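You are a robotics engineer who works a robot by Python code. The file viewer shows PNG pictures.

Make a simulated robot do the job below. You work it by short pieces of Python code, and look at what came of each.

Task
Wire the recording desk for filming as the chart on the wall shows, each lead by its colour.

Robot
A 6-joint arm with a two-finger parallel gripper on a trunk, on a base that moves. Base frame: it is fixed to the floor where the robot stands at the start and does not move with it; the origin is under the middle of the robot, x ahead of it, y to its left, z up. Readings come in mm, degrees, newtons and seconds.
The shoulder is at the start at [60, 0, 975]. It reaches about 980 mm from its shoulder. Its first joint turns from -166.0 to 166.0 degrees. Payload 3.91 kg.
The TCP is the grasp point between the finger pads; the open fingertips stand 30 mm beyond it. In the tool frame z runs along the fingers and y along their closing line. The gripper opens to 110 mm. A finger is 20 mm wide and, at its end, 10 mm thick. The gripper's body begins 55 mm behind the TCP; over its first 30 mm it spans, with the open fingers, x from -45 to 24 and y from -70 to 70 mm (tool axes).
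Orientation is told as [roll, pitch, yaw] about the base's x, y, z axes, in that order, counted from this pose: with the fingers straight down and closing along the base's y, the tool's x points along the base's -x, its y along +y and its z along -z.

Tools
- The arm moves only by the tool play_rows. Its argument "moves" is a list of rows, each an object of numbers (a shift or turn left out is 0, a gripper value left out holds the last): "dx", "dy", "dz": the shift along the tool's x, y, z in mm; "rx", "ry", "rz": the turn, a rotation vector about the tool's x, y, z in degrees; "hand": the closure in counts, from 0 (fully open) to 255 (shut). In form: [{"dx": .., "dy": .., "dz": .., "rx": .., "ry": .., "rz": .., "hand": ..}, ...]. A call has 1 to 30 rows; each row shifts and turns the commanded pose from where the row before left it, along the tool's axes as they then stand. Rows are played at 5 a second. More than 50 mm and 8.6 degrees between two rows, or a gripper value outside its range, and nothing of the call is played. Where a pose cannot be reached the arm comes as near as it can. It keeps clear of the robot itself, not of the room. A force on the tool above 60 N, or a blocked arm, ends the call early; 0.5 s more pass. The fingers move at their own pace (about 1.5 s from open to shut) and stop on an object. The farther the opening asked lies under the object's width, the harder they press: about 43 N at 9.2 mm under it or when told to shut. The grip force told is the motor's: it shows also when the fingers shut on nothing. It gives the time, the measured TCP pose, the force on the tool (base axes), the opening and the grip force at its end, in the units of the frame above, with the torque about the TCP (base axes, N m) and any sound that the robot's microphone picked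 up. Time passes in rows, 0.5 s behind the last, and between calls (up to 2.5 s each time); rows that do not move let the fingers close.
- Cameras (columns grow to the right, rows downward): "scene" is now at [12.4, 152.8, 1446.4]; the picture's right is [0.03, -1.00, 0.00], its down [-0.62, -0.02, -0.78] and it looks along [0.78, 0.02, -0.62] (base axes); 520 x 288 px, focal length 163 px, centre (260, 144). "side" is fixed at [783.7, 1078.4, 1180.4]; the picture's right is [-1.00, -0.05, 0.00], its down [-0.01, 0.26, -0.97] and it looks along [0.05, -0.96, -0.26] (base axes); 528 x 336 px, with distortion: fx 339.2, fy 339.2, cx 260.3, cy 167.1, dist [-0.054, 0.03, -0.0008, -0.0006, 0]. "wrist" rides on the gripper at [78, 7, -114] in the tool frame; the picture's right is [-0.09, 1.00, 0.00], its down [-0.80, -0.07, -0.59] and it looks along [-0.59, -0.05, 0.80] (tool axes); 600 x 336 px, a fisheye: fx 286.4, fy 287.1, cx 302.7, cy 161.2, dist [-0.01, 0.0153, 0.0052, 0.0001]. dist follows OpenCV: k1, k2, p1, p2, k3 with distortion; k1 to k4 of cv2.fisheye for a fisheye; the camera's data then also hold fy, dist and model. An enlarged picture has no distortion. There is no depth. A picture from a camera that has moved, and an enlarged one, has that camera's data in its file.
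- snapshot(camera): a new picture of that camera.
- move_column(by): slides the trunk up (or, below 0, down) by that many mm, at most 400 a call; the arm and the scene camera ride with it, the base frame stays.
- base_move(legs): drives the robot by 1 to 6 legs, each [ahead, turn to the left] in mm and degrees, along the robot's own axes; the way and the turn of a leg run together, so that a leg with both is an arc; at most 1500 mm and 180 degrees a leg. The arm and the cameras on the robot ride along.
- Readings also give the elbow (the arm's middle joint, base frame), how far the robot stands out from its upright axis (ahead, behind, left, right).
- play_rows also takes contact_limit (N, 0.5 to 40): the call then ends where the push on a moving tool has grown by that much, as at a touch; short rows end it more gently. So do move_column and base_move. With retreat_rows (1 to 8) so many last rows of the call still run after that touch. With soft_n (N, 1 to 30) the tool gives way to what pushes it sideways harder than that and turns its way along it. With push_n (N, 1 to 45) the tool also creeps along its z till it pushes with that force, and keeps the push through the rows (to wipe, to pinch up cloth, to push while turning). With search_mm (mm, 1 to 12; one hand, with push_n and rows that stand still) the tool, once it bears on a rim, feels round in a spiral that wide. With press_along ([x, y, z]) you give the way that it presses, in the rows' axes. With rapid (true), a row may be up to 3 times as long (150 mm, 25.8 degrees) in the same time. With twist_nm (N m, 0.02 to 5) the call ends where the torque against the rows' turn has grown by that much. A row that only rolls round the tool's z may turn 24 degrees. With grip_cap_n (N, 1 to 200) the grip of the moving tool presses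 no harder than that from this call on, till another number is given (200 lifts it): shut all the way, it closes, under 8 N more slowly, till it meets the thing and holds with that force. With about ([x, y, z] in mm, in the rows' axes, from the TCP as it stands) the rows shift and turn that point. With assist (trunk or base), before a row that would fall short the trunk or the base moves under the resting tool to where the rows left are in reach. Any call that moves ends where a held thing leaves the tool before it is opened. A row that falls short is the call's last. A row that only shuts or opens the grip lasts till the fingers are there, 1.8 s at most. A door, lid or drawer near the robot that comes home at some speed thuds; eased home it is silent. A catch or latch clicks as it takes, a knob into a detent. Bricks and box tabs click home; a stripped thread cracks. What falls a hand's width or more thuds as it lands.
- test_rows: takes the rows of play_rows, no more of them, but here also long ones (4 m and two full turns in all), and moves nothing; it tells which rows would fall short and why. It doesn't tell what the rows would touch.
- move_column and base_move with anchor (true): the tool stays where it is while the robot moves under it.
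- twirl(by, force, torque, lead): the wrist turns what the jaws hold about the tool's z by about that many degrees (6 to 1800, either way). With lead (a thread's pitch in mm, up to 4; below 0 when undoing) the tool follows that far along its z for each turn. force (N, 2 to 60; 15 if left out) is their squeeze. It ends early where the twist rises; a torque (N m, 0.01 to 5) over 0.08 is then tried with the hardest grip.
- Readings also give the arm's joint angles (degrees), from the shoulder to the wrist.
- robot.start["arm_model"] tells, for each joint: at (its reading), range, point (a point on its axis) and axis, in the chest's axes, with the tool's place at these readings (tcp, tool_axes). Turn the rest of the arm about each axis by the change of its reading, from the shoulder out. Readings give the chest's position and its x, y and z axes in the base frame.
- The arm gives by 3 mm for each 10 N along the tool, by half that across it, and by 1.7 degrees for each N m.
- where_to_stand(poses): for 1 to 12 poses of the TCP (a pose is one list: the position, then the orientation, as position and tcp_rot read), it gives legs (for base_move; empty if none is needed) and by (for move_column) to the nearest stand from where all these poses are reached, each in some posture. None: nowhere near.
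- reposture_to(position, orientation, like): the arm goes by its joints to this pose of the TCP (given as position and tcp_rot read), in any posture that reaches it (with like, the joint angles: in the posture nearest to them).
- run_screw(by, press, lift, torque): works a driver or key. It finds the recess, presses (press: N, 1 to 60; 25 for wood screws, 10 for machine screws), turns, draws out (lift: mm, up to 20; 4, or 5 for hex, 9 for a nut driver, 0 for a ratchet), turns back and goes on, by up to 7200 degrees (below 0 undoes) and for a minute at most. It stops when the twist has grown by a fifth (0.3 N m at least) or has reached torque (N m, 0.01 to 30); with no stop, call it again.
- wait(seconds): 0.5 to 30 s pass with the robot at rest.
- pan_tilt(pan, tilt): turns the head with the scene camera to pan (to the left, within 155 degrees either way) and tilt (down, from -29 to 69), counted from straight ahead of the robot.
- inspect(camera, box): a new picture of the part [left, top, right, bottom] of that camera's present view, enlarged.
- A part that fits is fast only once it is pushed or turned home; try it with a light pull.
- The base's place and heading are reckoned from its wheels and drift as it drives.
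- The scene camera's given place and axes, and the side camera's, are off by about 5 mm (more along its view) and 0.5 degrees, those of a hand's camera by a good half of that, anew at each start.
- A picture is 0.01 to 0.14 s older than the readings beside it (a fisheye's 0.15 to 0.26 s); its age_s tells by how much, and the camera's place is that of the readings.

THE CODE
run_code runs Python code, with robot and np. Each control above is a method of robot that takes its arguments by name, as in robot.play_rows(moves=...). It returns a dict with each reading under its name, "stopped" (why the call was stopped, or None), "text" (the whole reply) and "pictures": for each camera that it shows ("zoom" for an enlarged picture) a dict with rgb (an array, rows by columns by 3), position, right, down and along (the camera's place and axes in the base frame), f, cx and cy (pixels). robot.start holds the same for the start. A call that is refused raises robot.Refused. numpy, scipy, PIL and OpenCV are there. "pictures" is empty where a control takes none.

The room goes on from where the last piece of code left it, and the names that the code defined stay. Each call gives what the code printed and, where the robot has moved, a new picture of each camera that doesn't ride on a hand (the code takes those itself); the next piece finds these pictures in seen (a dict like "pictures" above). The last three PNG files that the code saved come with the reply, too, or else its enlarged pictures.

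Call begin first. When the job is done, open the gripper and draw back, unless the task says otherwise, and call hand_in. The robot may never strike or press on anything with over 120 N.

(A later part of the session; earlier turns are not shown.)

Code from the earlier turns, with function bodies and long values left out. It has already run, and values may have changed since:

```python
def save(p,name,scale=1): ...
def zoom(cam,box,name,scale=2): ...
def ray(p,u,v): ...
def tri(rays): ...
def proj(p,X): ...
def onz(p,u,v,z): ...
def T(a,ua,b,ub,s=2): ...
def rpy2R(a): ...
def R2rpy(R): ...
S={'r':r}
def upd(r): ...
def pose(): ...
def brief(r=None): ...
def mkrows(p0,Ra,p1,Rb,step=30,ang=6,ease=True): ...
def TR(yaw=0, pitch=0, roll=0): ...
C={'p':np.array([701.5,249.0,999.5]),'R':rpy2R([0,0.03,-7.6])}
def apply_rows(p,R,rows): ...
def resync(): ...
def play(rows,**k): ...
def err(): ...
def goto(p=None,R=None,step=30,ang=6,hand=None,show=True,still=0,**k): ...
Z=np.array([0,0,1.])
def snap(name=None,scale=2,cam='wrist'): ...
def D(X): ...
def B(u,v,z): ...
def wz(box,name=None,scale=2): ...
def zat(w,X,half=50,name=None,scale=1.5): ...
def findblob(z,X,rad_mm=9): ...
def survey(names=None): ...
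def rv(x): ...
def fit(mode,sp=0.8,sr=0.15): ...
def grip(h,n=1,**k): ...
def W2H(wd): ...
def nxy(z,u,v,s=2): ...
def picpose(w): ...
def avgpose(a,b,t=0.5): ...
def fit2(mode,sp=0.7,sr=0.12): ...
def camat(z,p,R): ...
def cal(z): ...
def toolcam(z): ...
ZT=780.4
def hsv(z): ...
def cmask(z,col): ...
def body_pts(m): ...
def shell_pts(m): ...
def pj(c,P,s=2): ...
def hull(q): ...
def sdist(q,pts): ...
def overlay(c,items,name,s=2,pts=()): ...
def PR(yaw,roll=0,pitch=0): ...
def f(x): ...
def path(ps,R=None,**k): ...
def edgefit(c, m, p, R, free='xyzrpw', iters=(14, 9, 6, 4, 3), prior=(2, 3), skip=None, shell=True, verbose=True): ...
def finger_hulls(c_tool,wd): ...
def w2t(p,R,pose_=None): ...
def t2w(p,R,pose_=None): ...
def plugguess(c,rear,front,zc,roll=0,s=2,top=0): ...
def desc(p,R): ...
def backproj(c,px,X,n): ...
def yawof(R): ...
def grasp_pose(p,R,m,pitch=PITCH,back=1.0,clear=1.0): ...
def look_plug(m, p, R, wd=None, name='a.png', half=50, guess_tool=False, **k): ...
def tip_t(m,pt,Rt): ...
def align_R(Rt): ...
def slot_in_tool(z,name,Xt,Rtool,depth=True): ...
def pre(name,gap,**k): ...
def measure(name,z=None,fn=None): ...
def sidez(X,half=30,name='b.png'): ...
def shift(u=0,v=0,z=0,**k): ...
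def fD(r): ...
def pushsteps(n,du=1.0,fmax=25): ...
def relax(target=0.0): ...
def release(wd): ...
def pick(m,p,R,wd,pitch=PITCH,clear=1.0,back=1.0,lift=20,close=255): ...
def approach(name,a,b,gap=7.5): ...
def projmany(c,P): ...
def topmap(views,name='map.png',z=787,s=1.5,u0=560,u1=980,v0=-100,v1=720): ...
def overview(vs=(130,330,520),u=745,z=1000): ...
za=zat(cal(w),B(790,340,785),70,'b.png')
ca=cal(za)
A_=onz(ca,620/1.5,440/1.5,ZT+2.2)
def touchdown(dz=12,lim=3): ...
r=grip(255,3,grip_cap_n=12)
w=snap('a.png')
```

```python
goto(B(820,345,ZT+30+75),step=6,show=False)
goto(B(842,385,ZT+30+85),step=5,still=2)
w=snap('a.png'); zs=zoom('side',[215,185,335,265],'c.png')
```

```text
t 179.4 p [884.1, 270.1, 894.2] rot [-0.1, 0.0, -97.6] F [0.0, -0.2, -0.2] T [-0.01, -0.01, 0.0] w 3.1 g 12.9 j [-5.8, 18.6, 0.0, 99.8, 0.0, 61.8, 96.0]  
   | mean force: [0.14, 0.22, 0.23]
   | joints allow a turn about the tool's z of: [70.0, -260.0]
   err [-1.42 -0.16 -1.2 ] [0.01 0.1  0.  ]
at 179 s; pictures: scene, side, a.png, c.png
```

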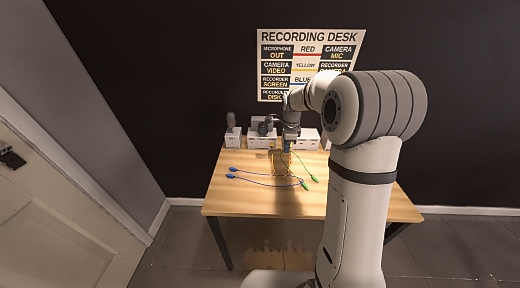

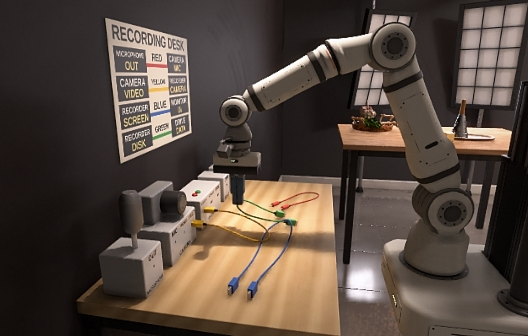

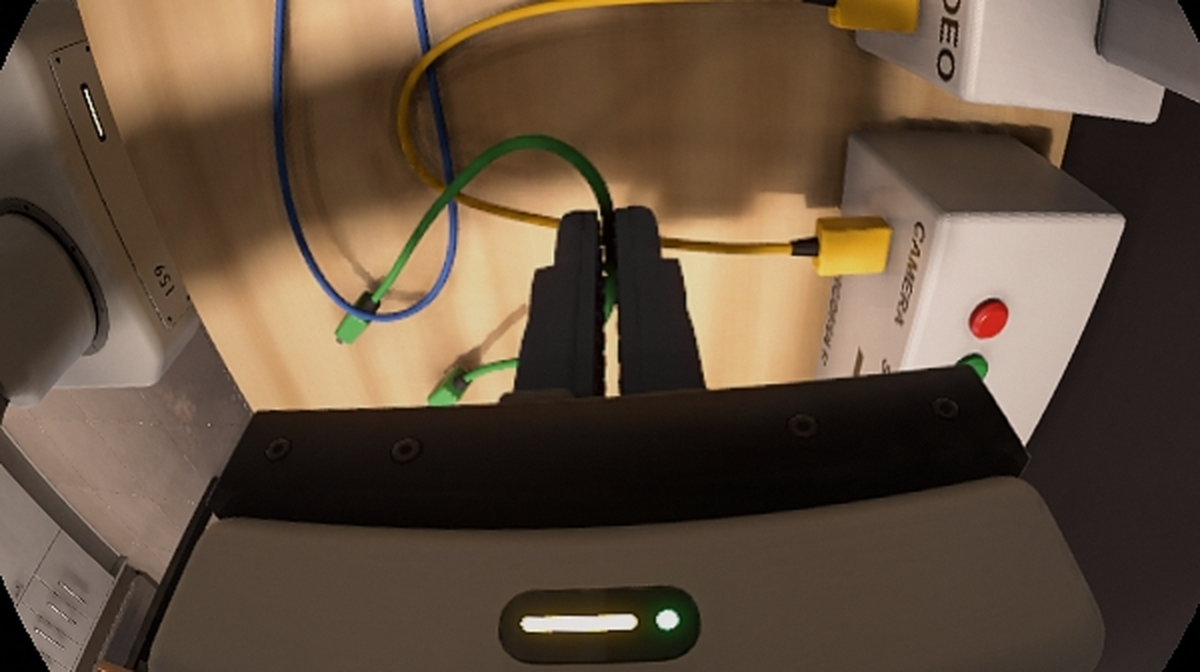

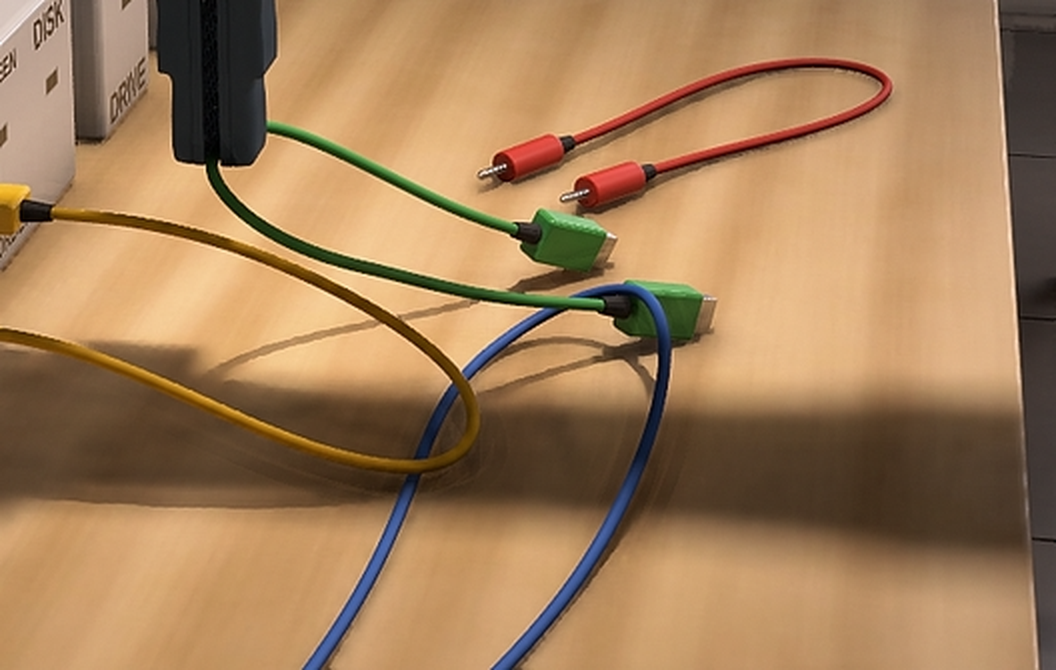

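```python
goto(B(825,445,ZT+30+85),step=5,still=2)
w=snap('a.png'); zs=zoom('side',[215,185,335,265],'c.png')
```

```text
t 182.5 p [877.6, 332.2, 894.6] rot [-0.1, 0.0, -97.6] F [0.2, 0.5, -0.6] T [-0.03, -0.01, 0.01] w 3.1 g 12.8 j [-12.9, 17.8, 0.0, 101.0, 0.1, 61.4, 103.2]  
   | mean force: [0.66, 0.55, -0.4]
   | joints allow a turn about the tool's z of: [70.0, -270.0]
   err [ 0.99  0.22 -0.8 ] [0.01 0.1  0.  ]
at 183 s; pictures: scene, side, a.png, c.png
```

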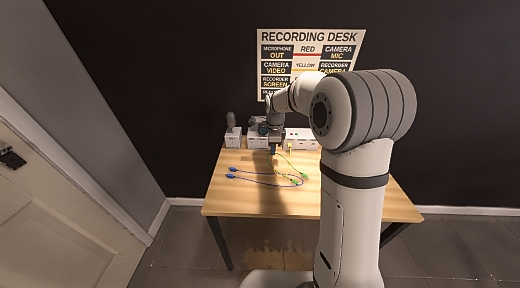

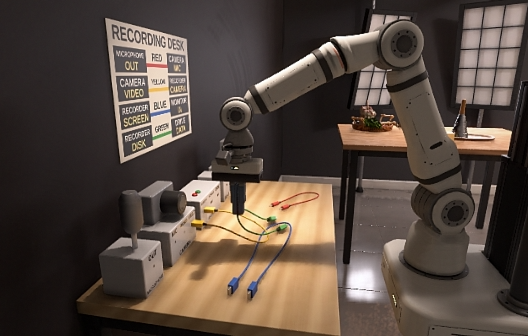

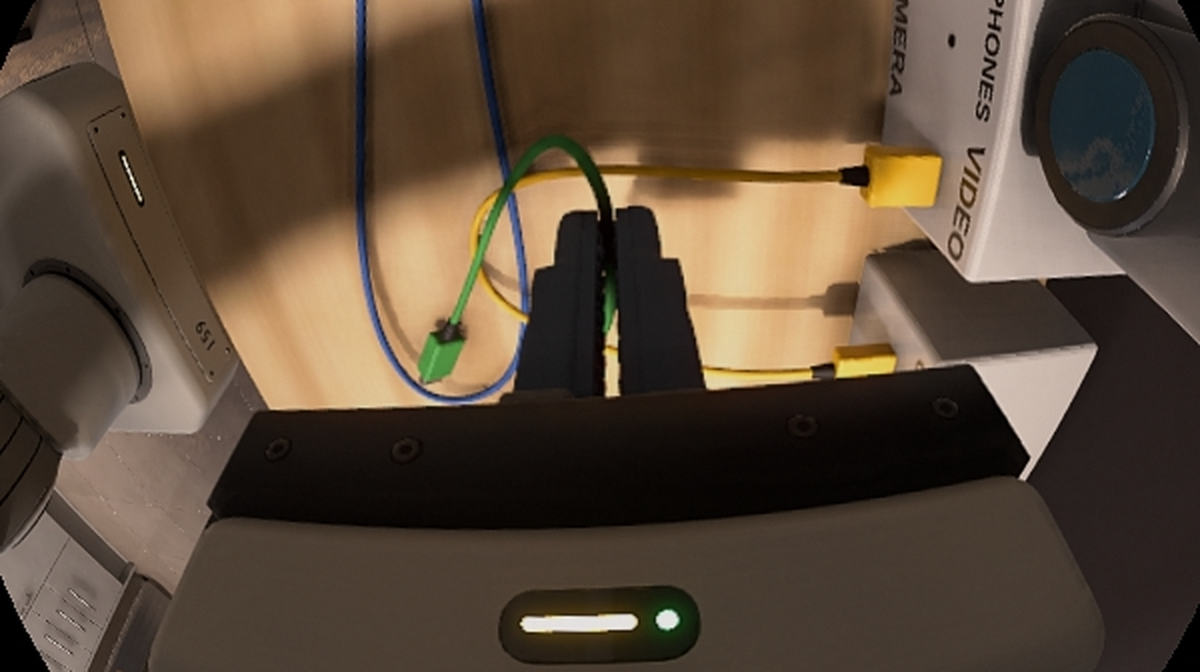

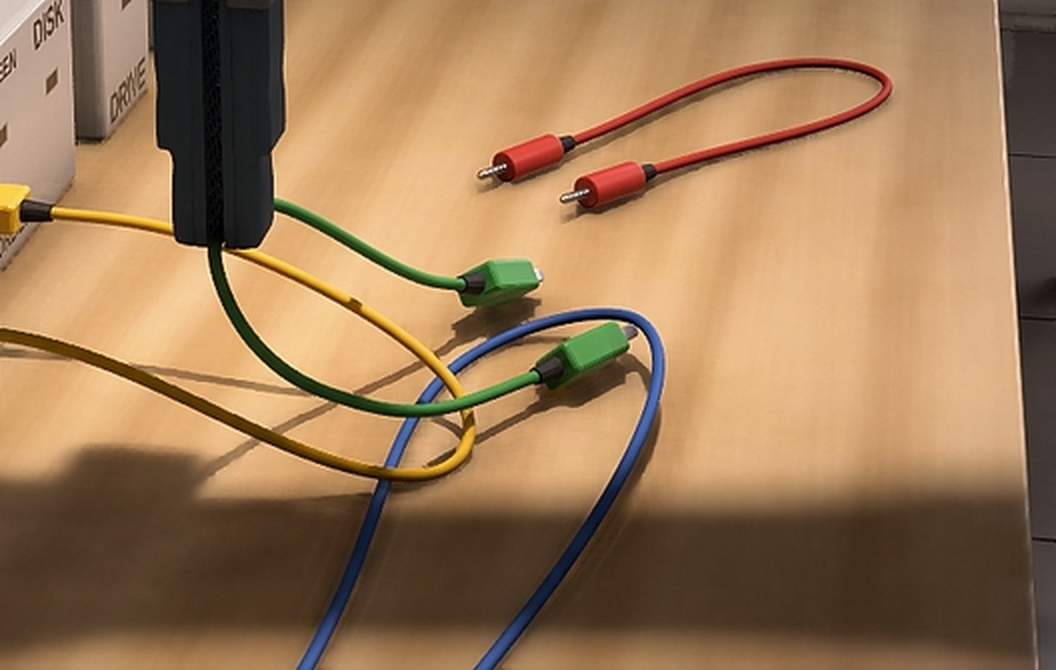

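```python
goto(B(800,430,ZT+30+140),step=8,show=False)
goto(B(780,410,ZT+30+225),step=8,still=4)
w=snap('a.png'); zs=zoom('side',[190,130,340,270],'c.png')
```

```text
t 187.8 p [827.0, 303.6, 1035.5] rot [-0.1, 0.0, -97.6] F [-0.2, 0.3, -0.4] T [0.01, 0.0, 0.0] w 3.1 g 13.2 j [-9.8, 5.9, 0.0, 94.4, 0.0, 79.9, 100.0]  
   | mean force: [-0.1, -0.05, -0.25]
   | joints allow a turn about the tool's z of: [70.0, -270.0]
   err [-0.37  0.36  0.1 ] [0.01 0.1  0.  ]
at 188 s; pictures: scene, side, a.png, c.png
```

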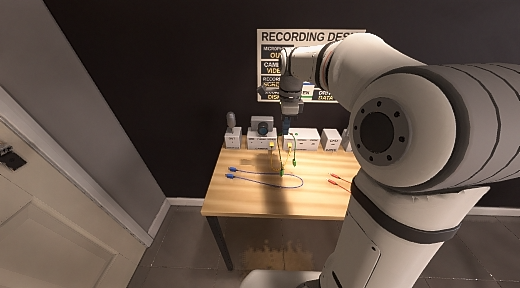

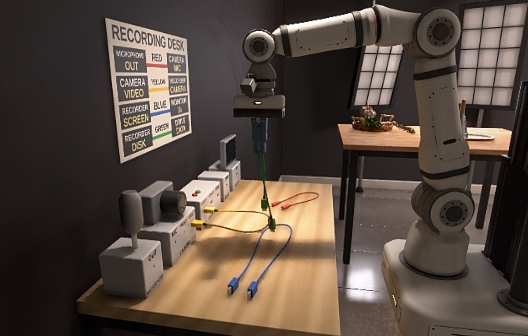

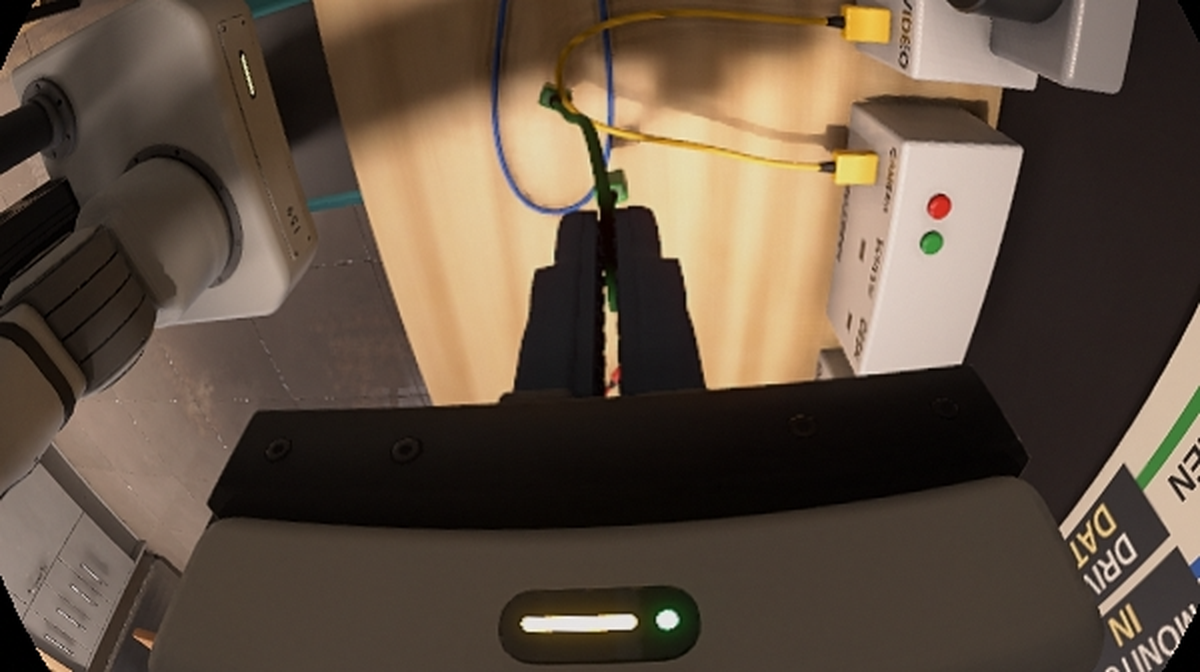

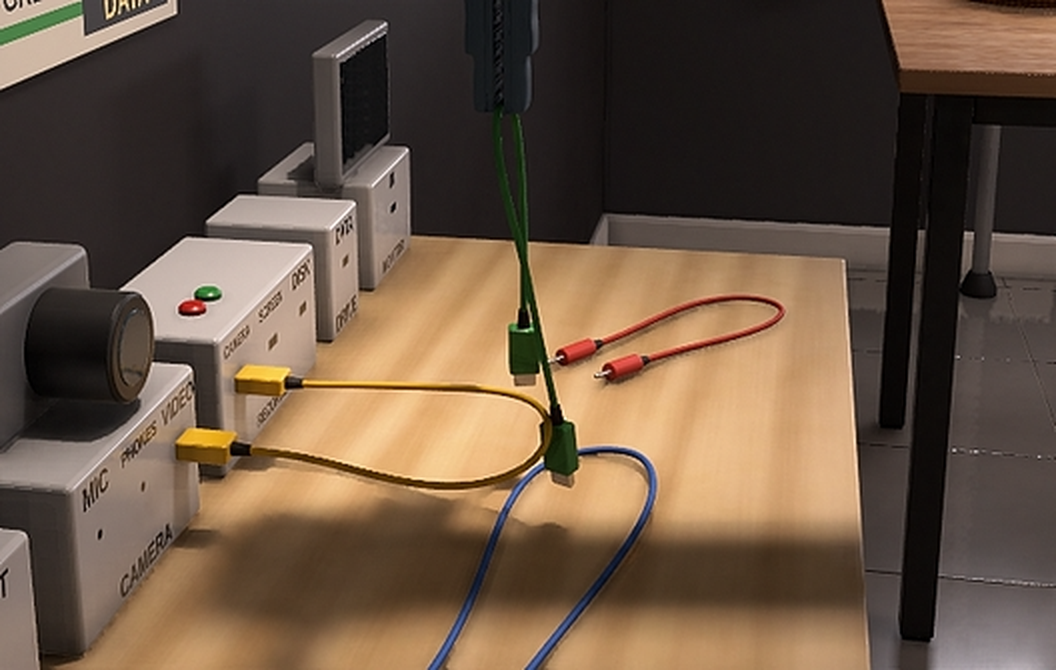

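```python
goto(B(715,405,ZT+30+215),step=6,still=4)
w=snap('a.png'); zs=zoom('side',[190,130,340,270],'c.png')
```

```text
t 191.2 p [760.6, 305.4, 1024.1] rot [-0.1, 0.0, -97.6] F [-0.3, -0.2, 0.7] T [-0.01, 0.01, -0.01] w 3.1 g 12.7 j [-10.7, -3.2, 0.0, 106.3, 0.1, 77.1, 101.0]  
   | mean force: [0.15, 0.12, -0.38]
   | joints allow a turn about the tool's z of: [70.0, -270.0]
   err [-1.68 -1.48 -1.3 ] [0.01 0.1  0.  ]
at 191 s; pictures: scene, side, a.png, c.png
```

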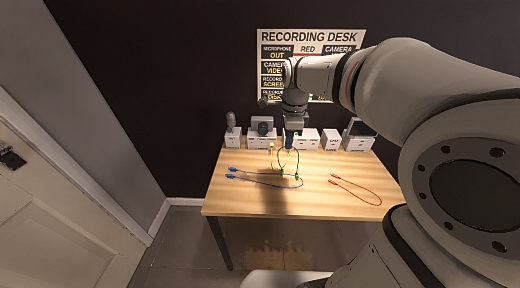

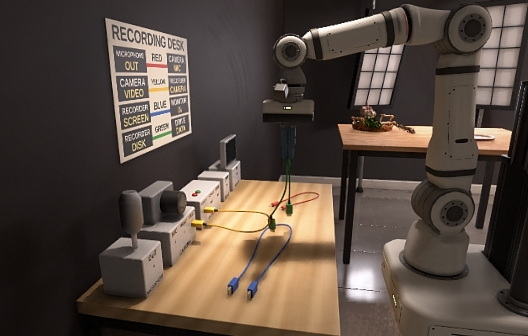

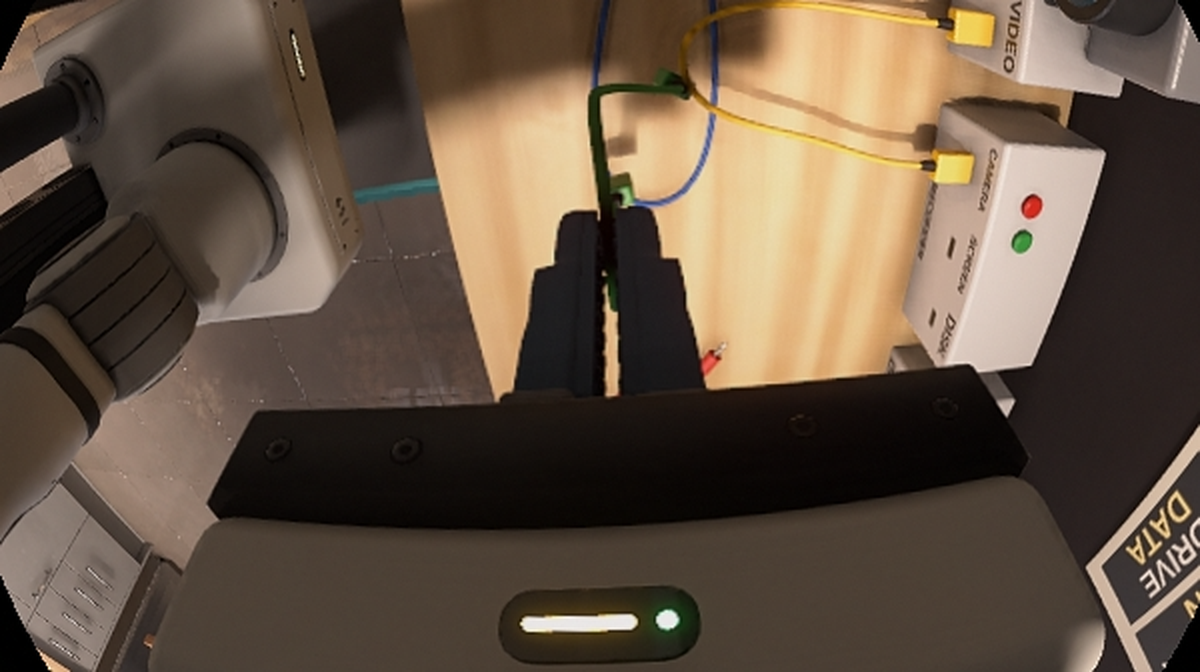

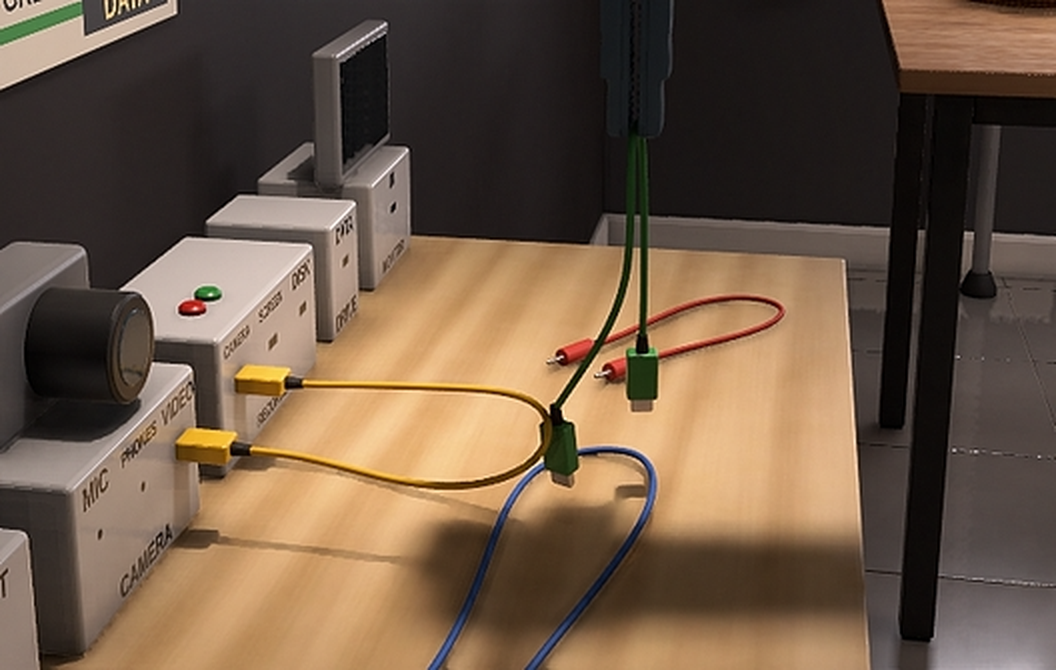

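```python
z=wz([305,15,365,75],'a.png',1.5)
zs=zoom('side',[252,208,292,238],'b.png')
zc=zoom('scene',[262,155,302,182],'c.png')
print(S['r']['text'])
```

```text
time_s: 191.2
position: [760.6, 305.4, 1024.1]
tcp_rot: [-0.1, 0.0, -97.6]
wrist_force: [-0.3, -0.2, 0.7]
mean force: [0.15, 0.12, -0.38]
ft_torque: [-0.01, 0.01, -0.01]
width: 3.1
grip_force: 12.7
joint angles: [-10.7, -3.2, 0.0, 106.3, 0.1, 77.1, 101.0]
elbow: [393.0, 283.5, 1275.6]
joints allow a turn about the tool's z of: [70.0, -270.0]
trunk travel left (down, up): [-300.0, 310.0]
robot x, y, heading: [321.9, 290.6, -7.2]
stands out: [494.0, 260.0, 263.0, 263.0]
chest position: [319.0, 292.6, 875.8]
chest axes: [[0.9918, -0.1277, 0.0], [0.1277, 0.9918, 0.0], [0.0001, 0.0, 1.0]]
head pan, tilt: [1.8, 38.4]
at 191 s; pictures: a.png, b.png, c.png
```

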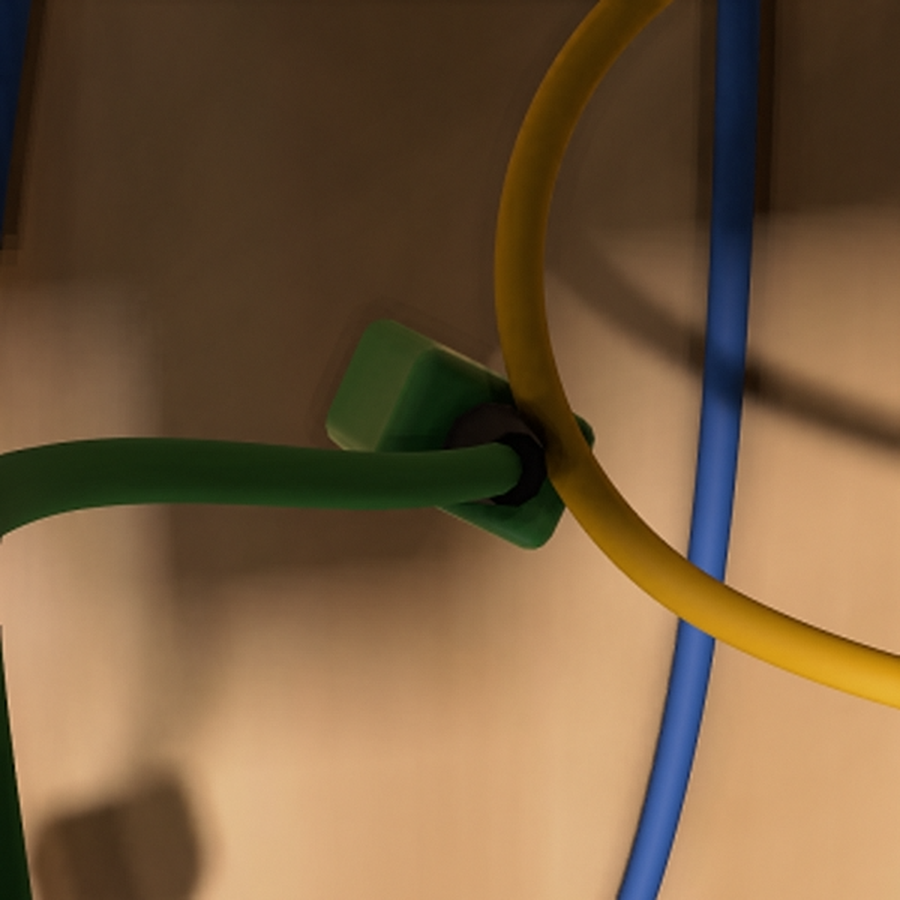

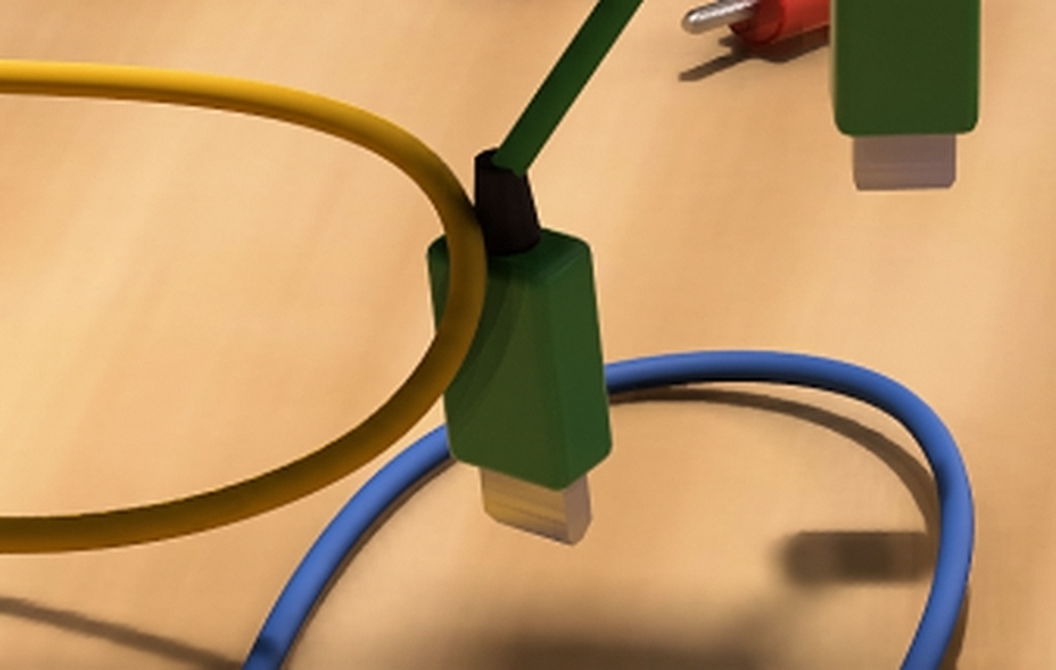

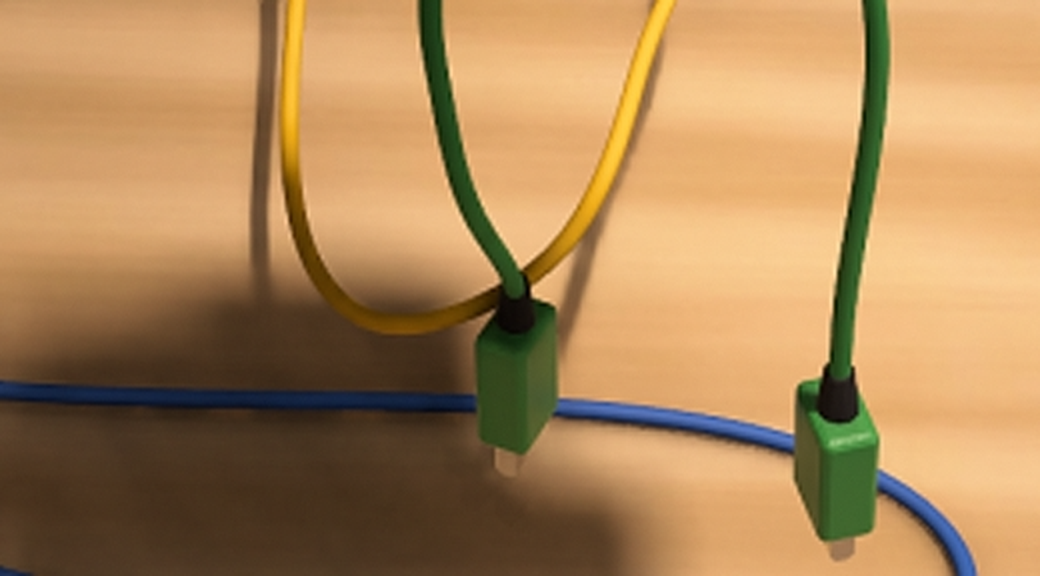

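```python
r=goto(B(690,400,ZT+30+215),step=4,still=3,contact_limit=2.5)
zs=zoom('side',[230,170,330,250],'c.png')
```

```text
t 193.6 p [736.4, 304.4, 1025.7] rot [-0.1, 0.0, -97.6] F [0.0, -0.6, 0.3] T [0.01, 0.01, 0.01] w 3.1 g 12.7 j [-10.6, -6.9, 0.0, 109.8, 0.0, 77.3, 100.9]  
   | mean force: [0.22, -0.21, -0.41]
   | joints allow a turn about the tool's z of: [70.0, -270.0]
   err [-0.44 -0.83  0.3 ] [0.01 0.1  0.  ]
at 194 s; pictures: scene, side, c.png
```

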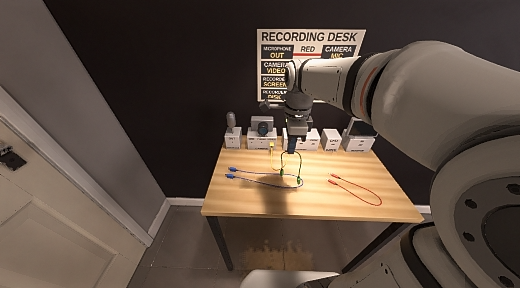

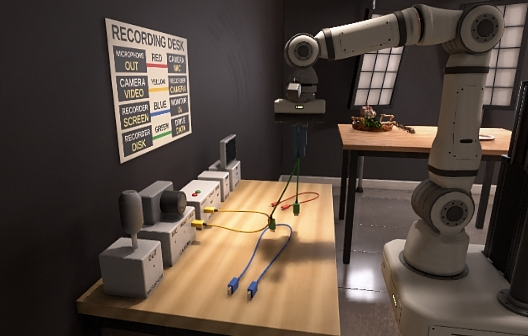

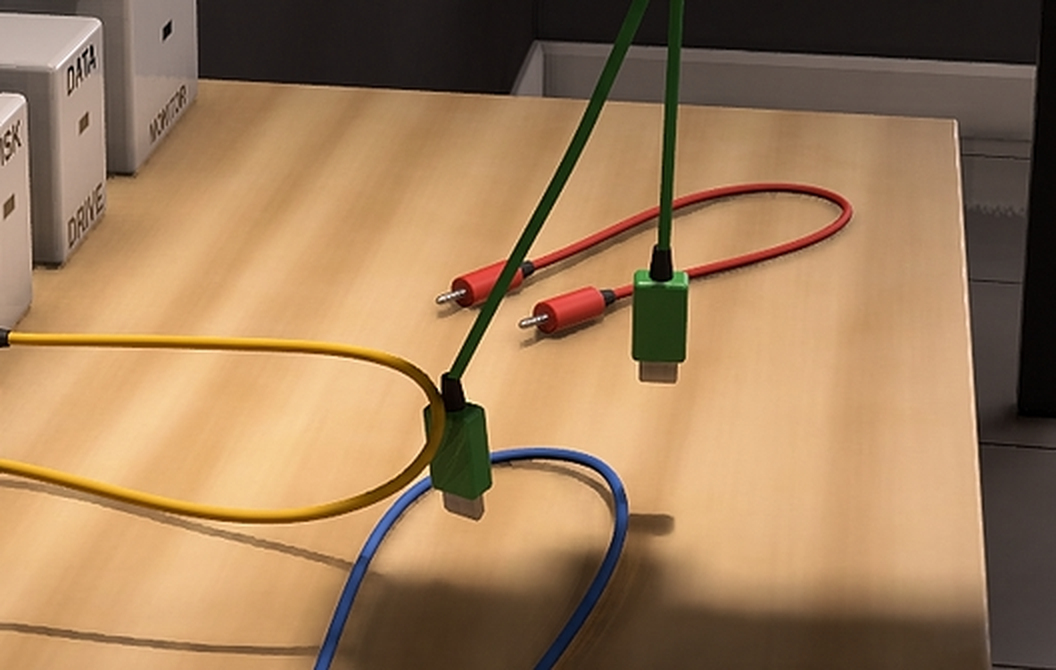

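```python
for i in range(3):
    r=goto(C['p']+B(-8,0,3),step=2,still=3,contact_limit=2.0)
    zs=zoom('side',[230,170,330,250],f'c{i}.png',1)
    if r['stopped']: break
```

```text
t 195.6 p [729.3, 306.5, 1028.6] rot [-0.1, 0.0, -97.6] F [0.5, -0.3, -1.5] T [0.01, 0.03, 0.0] w 3.1 g 12.9 j [-10.8, -8.0, 0.0, 110.4, 0.0, 77.8, 101.1]  
   | mean force: [-0.33, 0.1, -0.21]
   | joints allow a turn about the tool's z of: [70.0, -270.0]
   err [0.39 0.21 0.2 ] [0.01 0.1  0.  ]
t 197.8 p [721.1, 307.0, 1031.2] rot [-0.1, 0.0, -97.6] F [0.0, -0.6, -0.5] T [0.02, 0.0, -0.05] w 3.1 g 13.2 j [-11.1, -9.1, 0.0, 111.0, 0.1, 78.3, 101.4]  
   | mean force: [-0.25, 0.11, -0.18]
   | joints allow a turn about the tool's z of: [70.0, -270.0]
   err [ 0.12 -0.35 -0.2 ] [0.01 0.1  0.  ]
t 199.9 p [712.6, 308.1, 1033.6] rot [-0.1, 0.0, -97.6] F [-1.1, 0.1, -0.6] T [-0.04, 0.01, 0.0] w 3.1 g 12.4 j [-11.4, -10.4, 0.0, 111.8, 0.1, 78.8, 101.7]  
   | mean force: [0.15, 0.13, -0.22]
   | joints allow a turn about the tool's z of: [70.0, -270.0]
   err [-0.45 -0.3  -0.8 ] [0.01 0.1  0.  ]
at 200 s; pictures: scene, side, c0.png, c1.png, c2.png
```

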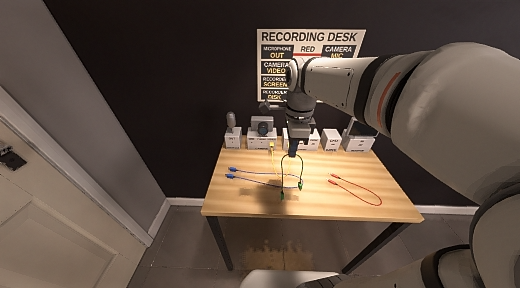

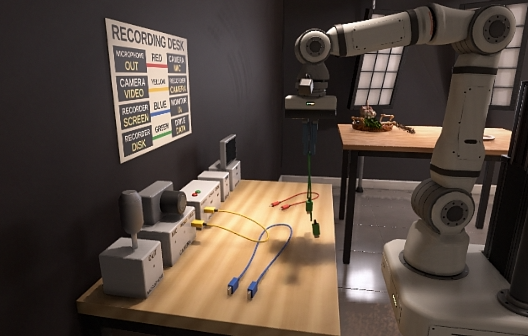

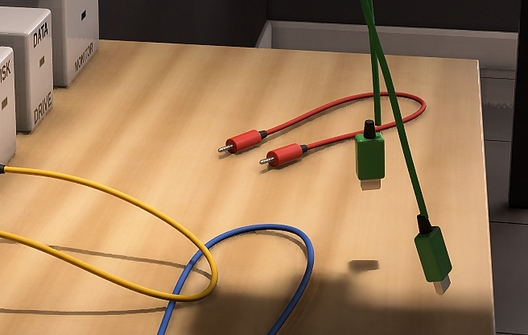

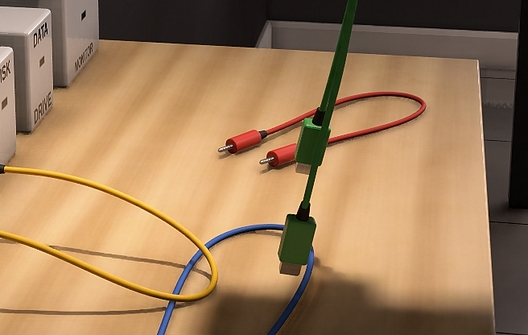

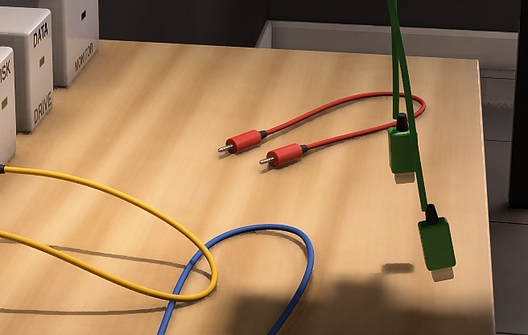

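```python
goto(B(700,330,ZT+30+235),step=6,show=False)
goto(B(780,262,ZT+30+235),TR(-60,0),step=6,ang=3,show=False)
goto(B(865,262,ZT+30+215),TR(-45,0),step=5,ang=3,show=False)
brief(upd(robot.wait(seconds=8)))
w=snap('a.png'); zs=zoom('side',[170,130,320,260],'c.png')
```

```text
t 222.3 p [890.4, 144.6, 1024.4] rot [-0.2, 0.0, -52.7] F [0.2, 0.1, 0.4] T [0.0, 0.05, 0.01] w 3.1 g 12.8 j [7.8, 18.0, 0.0, 80.0, -0.2, 82.1, 37.7]  
   | mean force: [-0.07, 0.03, -0.28]
at 223 s; pictures: scene, side, a.png, c.png
```

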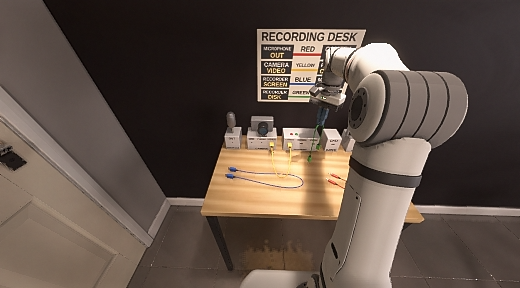

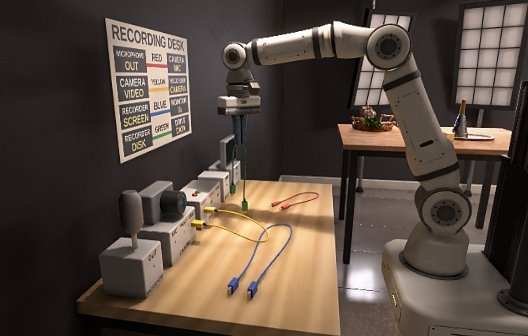

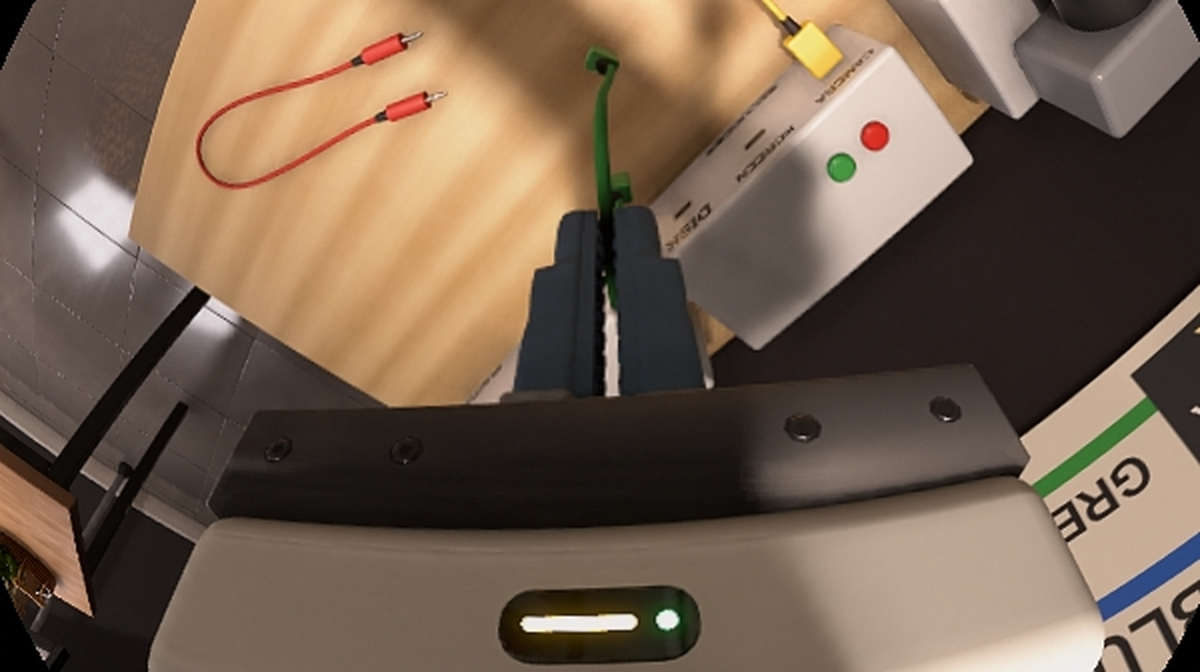

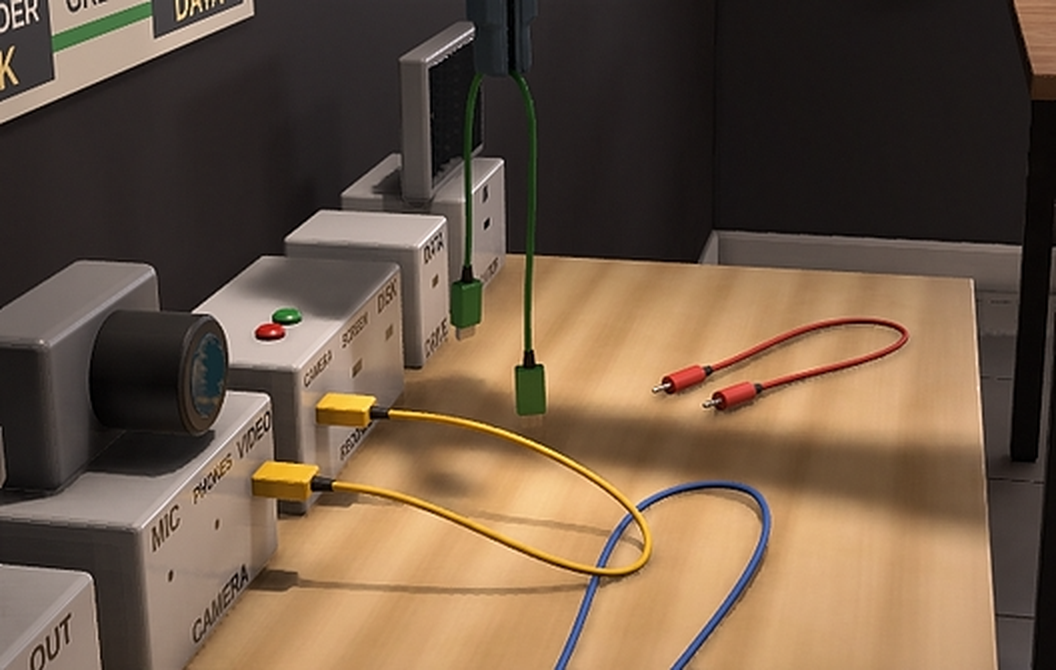

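```python
goto(B(865,255,ZT+30+195),step=4,show=False)
for u,h in((850,182),(830,165),(800,140),(770,110)):
    goto(B(u,255,ZT+30+h),step=5,show=False)
brief(upd(robot.wait(seconds=0.5)))
w=snap('a.png'); zs=zoom('side',[190,170,320,260],'c.png')
```

```text
t 233.5 p [793.1, 151.5, 922.6] rot [-0.2, 0.0, -52.7] F [-0.9, 0.3, 0.3] T [-0.02, 0.0, 0.02] w 3.1 g 12.5 j [10.3, 7.6, 0.0, 110.1, -0.2, 62.4, 35.2]  
   | mean force: [-0.16, -0.02, 0.11]
at 233 s; pictures: scene, side, a.png, c.png
```

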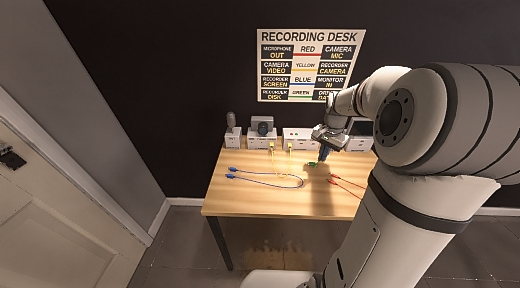

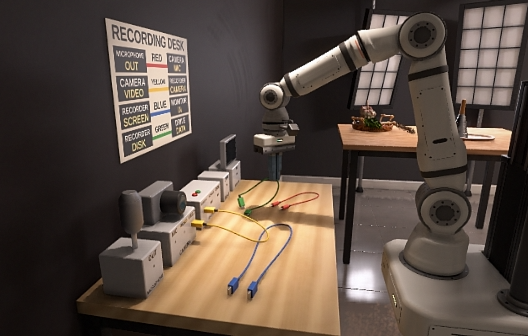

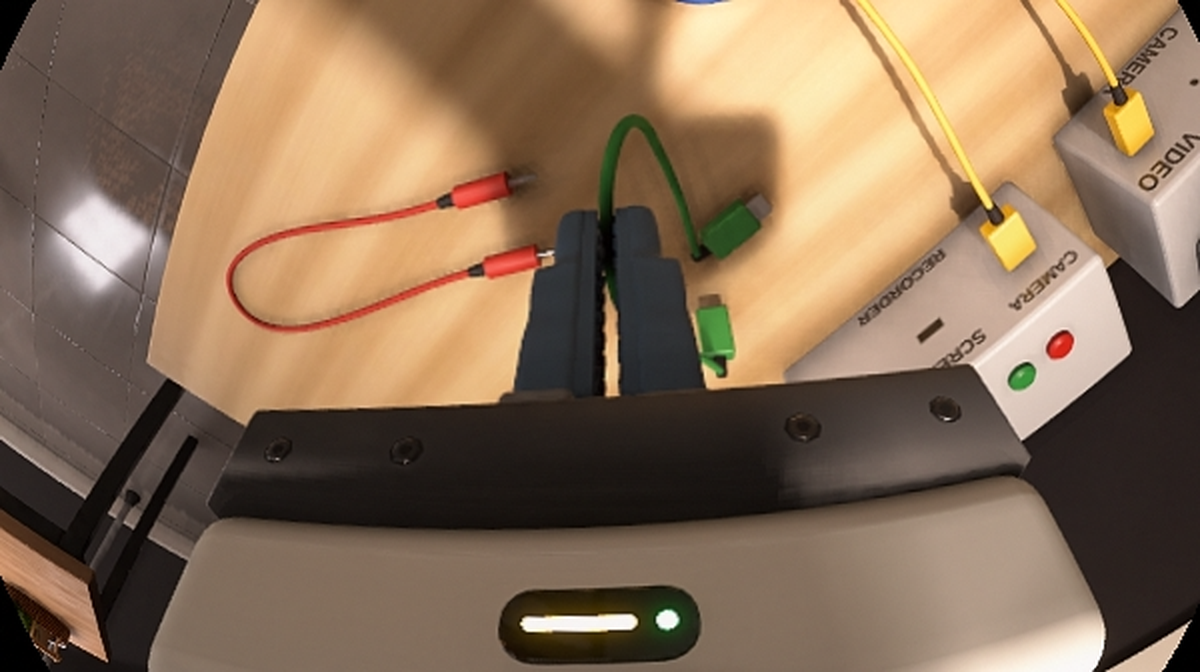

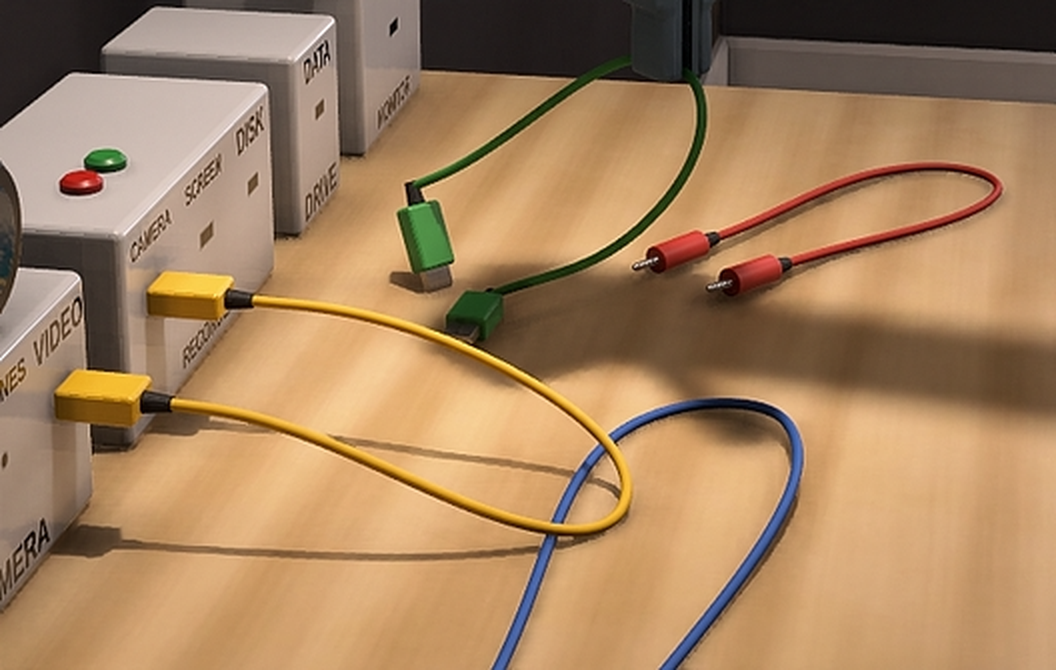

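```python
p0=C['p']; rows=[]
def multi(wps,step=8,ang=4,still=2,**k):
    rows=[];p0,Ra=C['p'],C['R']
    for p,R in wps:
        R=Ra if R is None else R; rows+=mkrows(p0,Ra,p,R,step,ang); p0,Ra=p,R
    return play(rows+[dict(dx=0)]*still,**k)
r=multi([(B(720,262,ZT+30+75),TR(-62,0)),(B(675,265,ZT+30+35),TR(-85,0))],step=6); brief(r)
w=snap('a.png'); zs=zoom('side',[210,170,340,260],'c.png')
```

```text
t 238.3 p [700.2, 174.0, 848.5] rot [0.0, -0.3, -92.7] F [0.2, 0.4, 0.2] T [-0.02, 0.0, 0.03] w 3.1 g 12.7 j [11.5, 0.5, 0.0, 131.8, -0.2, 47.7, 74.1]  
   | mean force: [-0.12, 0.28, 0.18]
   | joints allow a turn about the tool's z of: [90.0, -240.0]
at 238 s; pictures: scene, side, a.png, c.png
```

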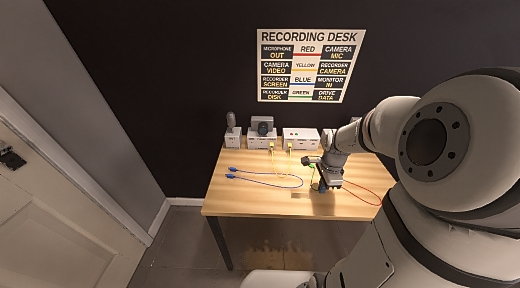

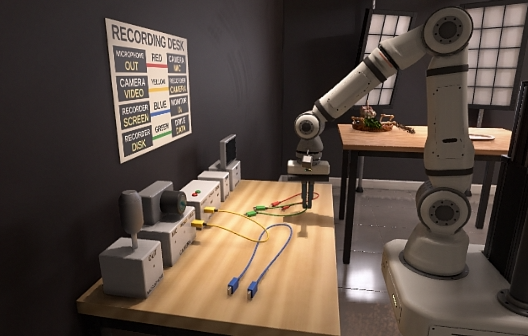

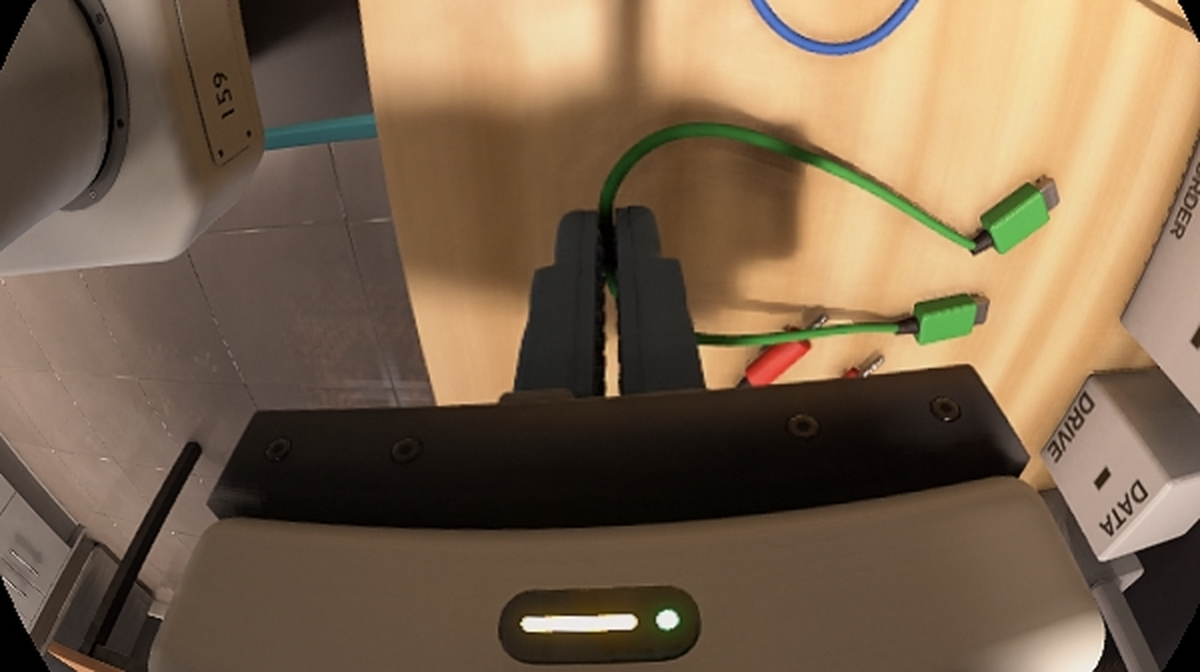

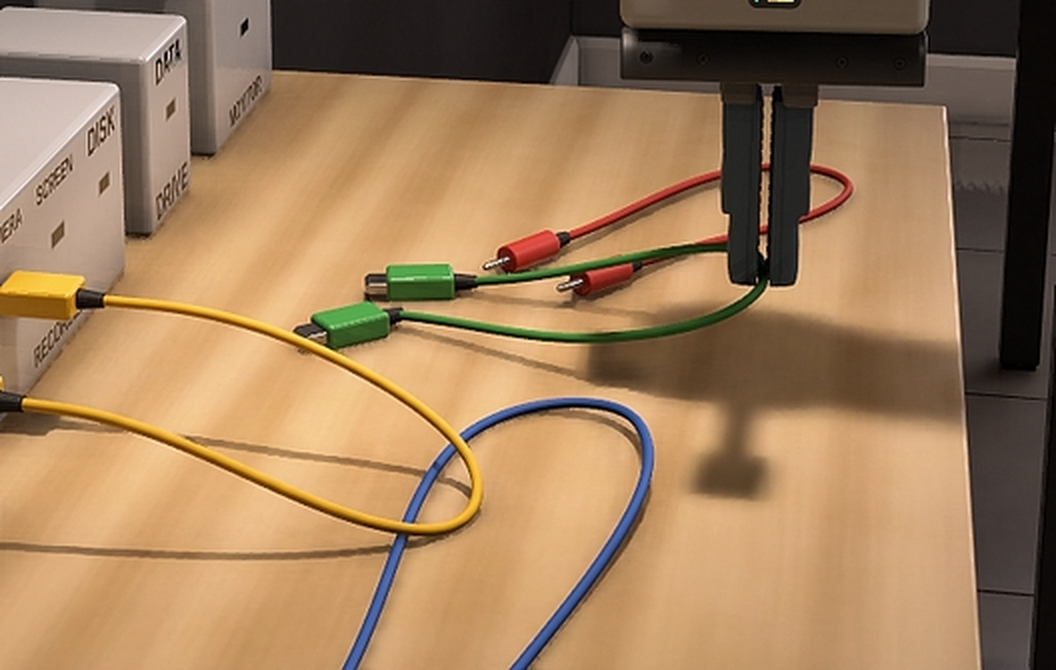

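```python
r=multi([(B(660,272,ZT+30+4),TR(-88,0))],step=5); 
r=grip(W2H(16),2,grip_cap_n=200)
shift(0,0,70,step=10,show=False)
goto(B(810,250,880),TR(0,0),hand=W2H(90),still=3)
w=snap('a.png'); za=zat(cal(w),B(835,250,786),70,'b.png',2); zs=zoom('side',[235,190,295,235],'c.png')
```

```text
t 247.2 p [832.2, 140.6, 881.6] rot [-0.2, 0.3, -8.0] F [-0.4, 0.0, 0.0] T [-0.01, -0.01, 0.01] w 90.1 g 0.0 j [10.1, 15.5, 0.0, 106.6, -0.2, 58.2, -9.4]  
   | mean force: [0.19, -0.21, -0.39]
   | joints allow a turn about the tool's z of: [180.0, -160.0]
   err [-3.75 -0.08  1.6 ] [-0.16  0.32 -0.4 ]
at 247 s; pictures: scene, side, a.png, b.png, c.png
```

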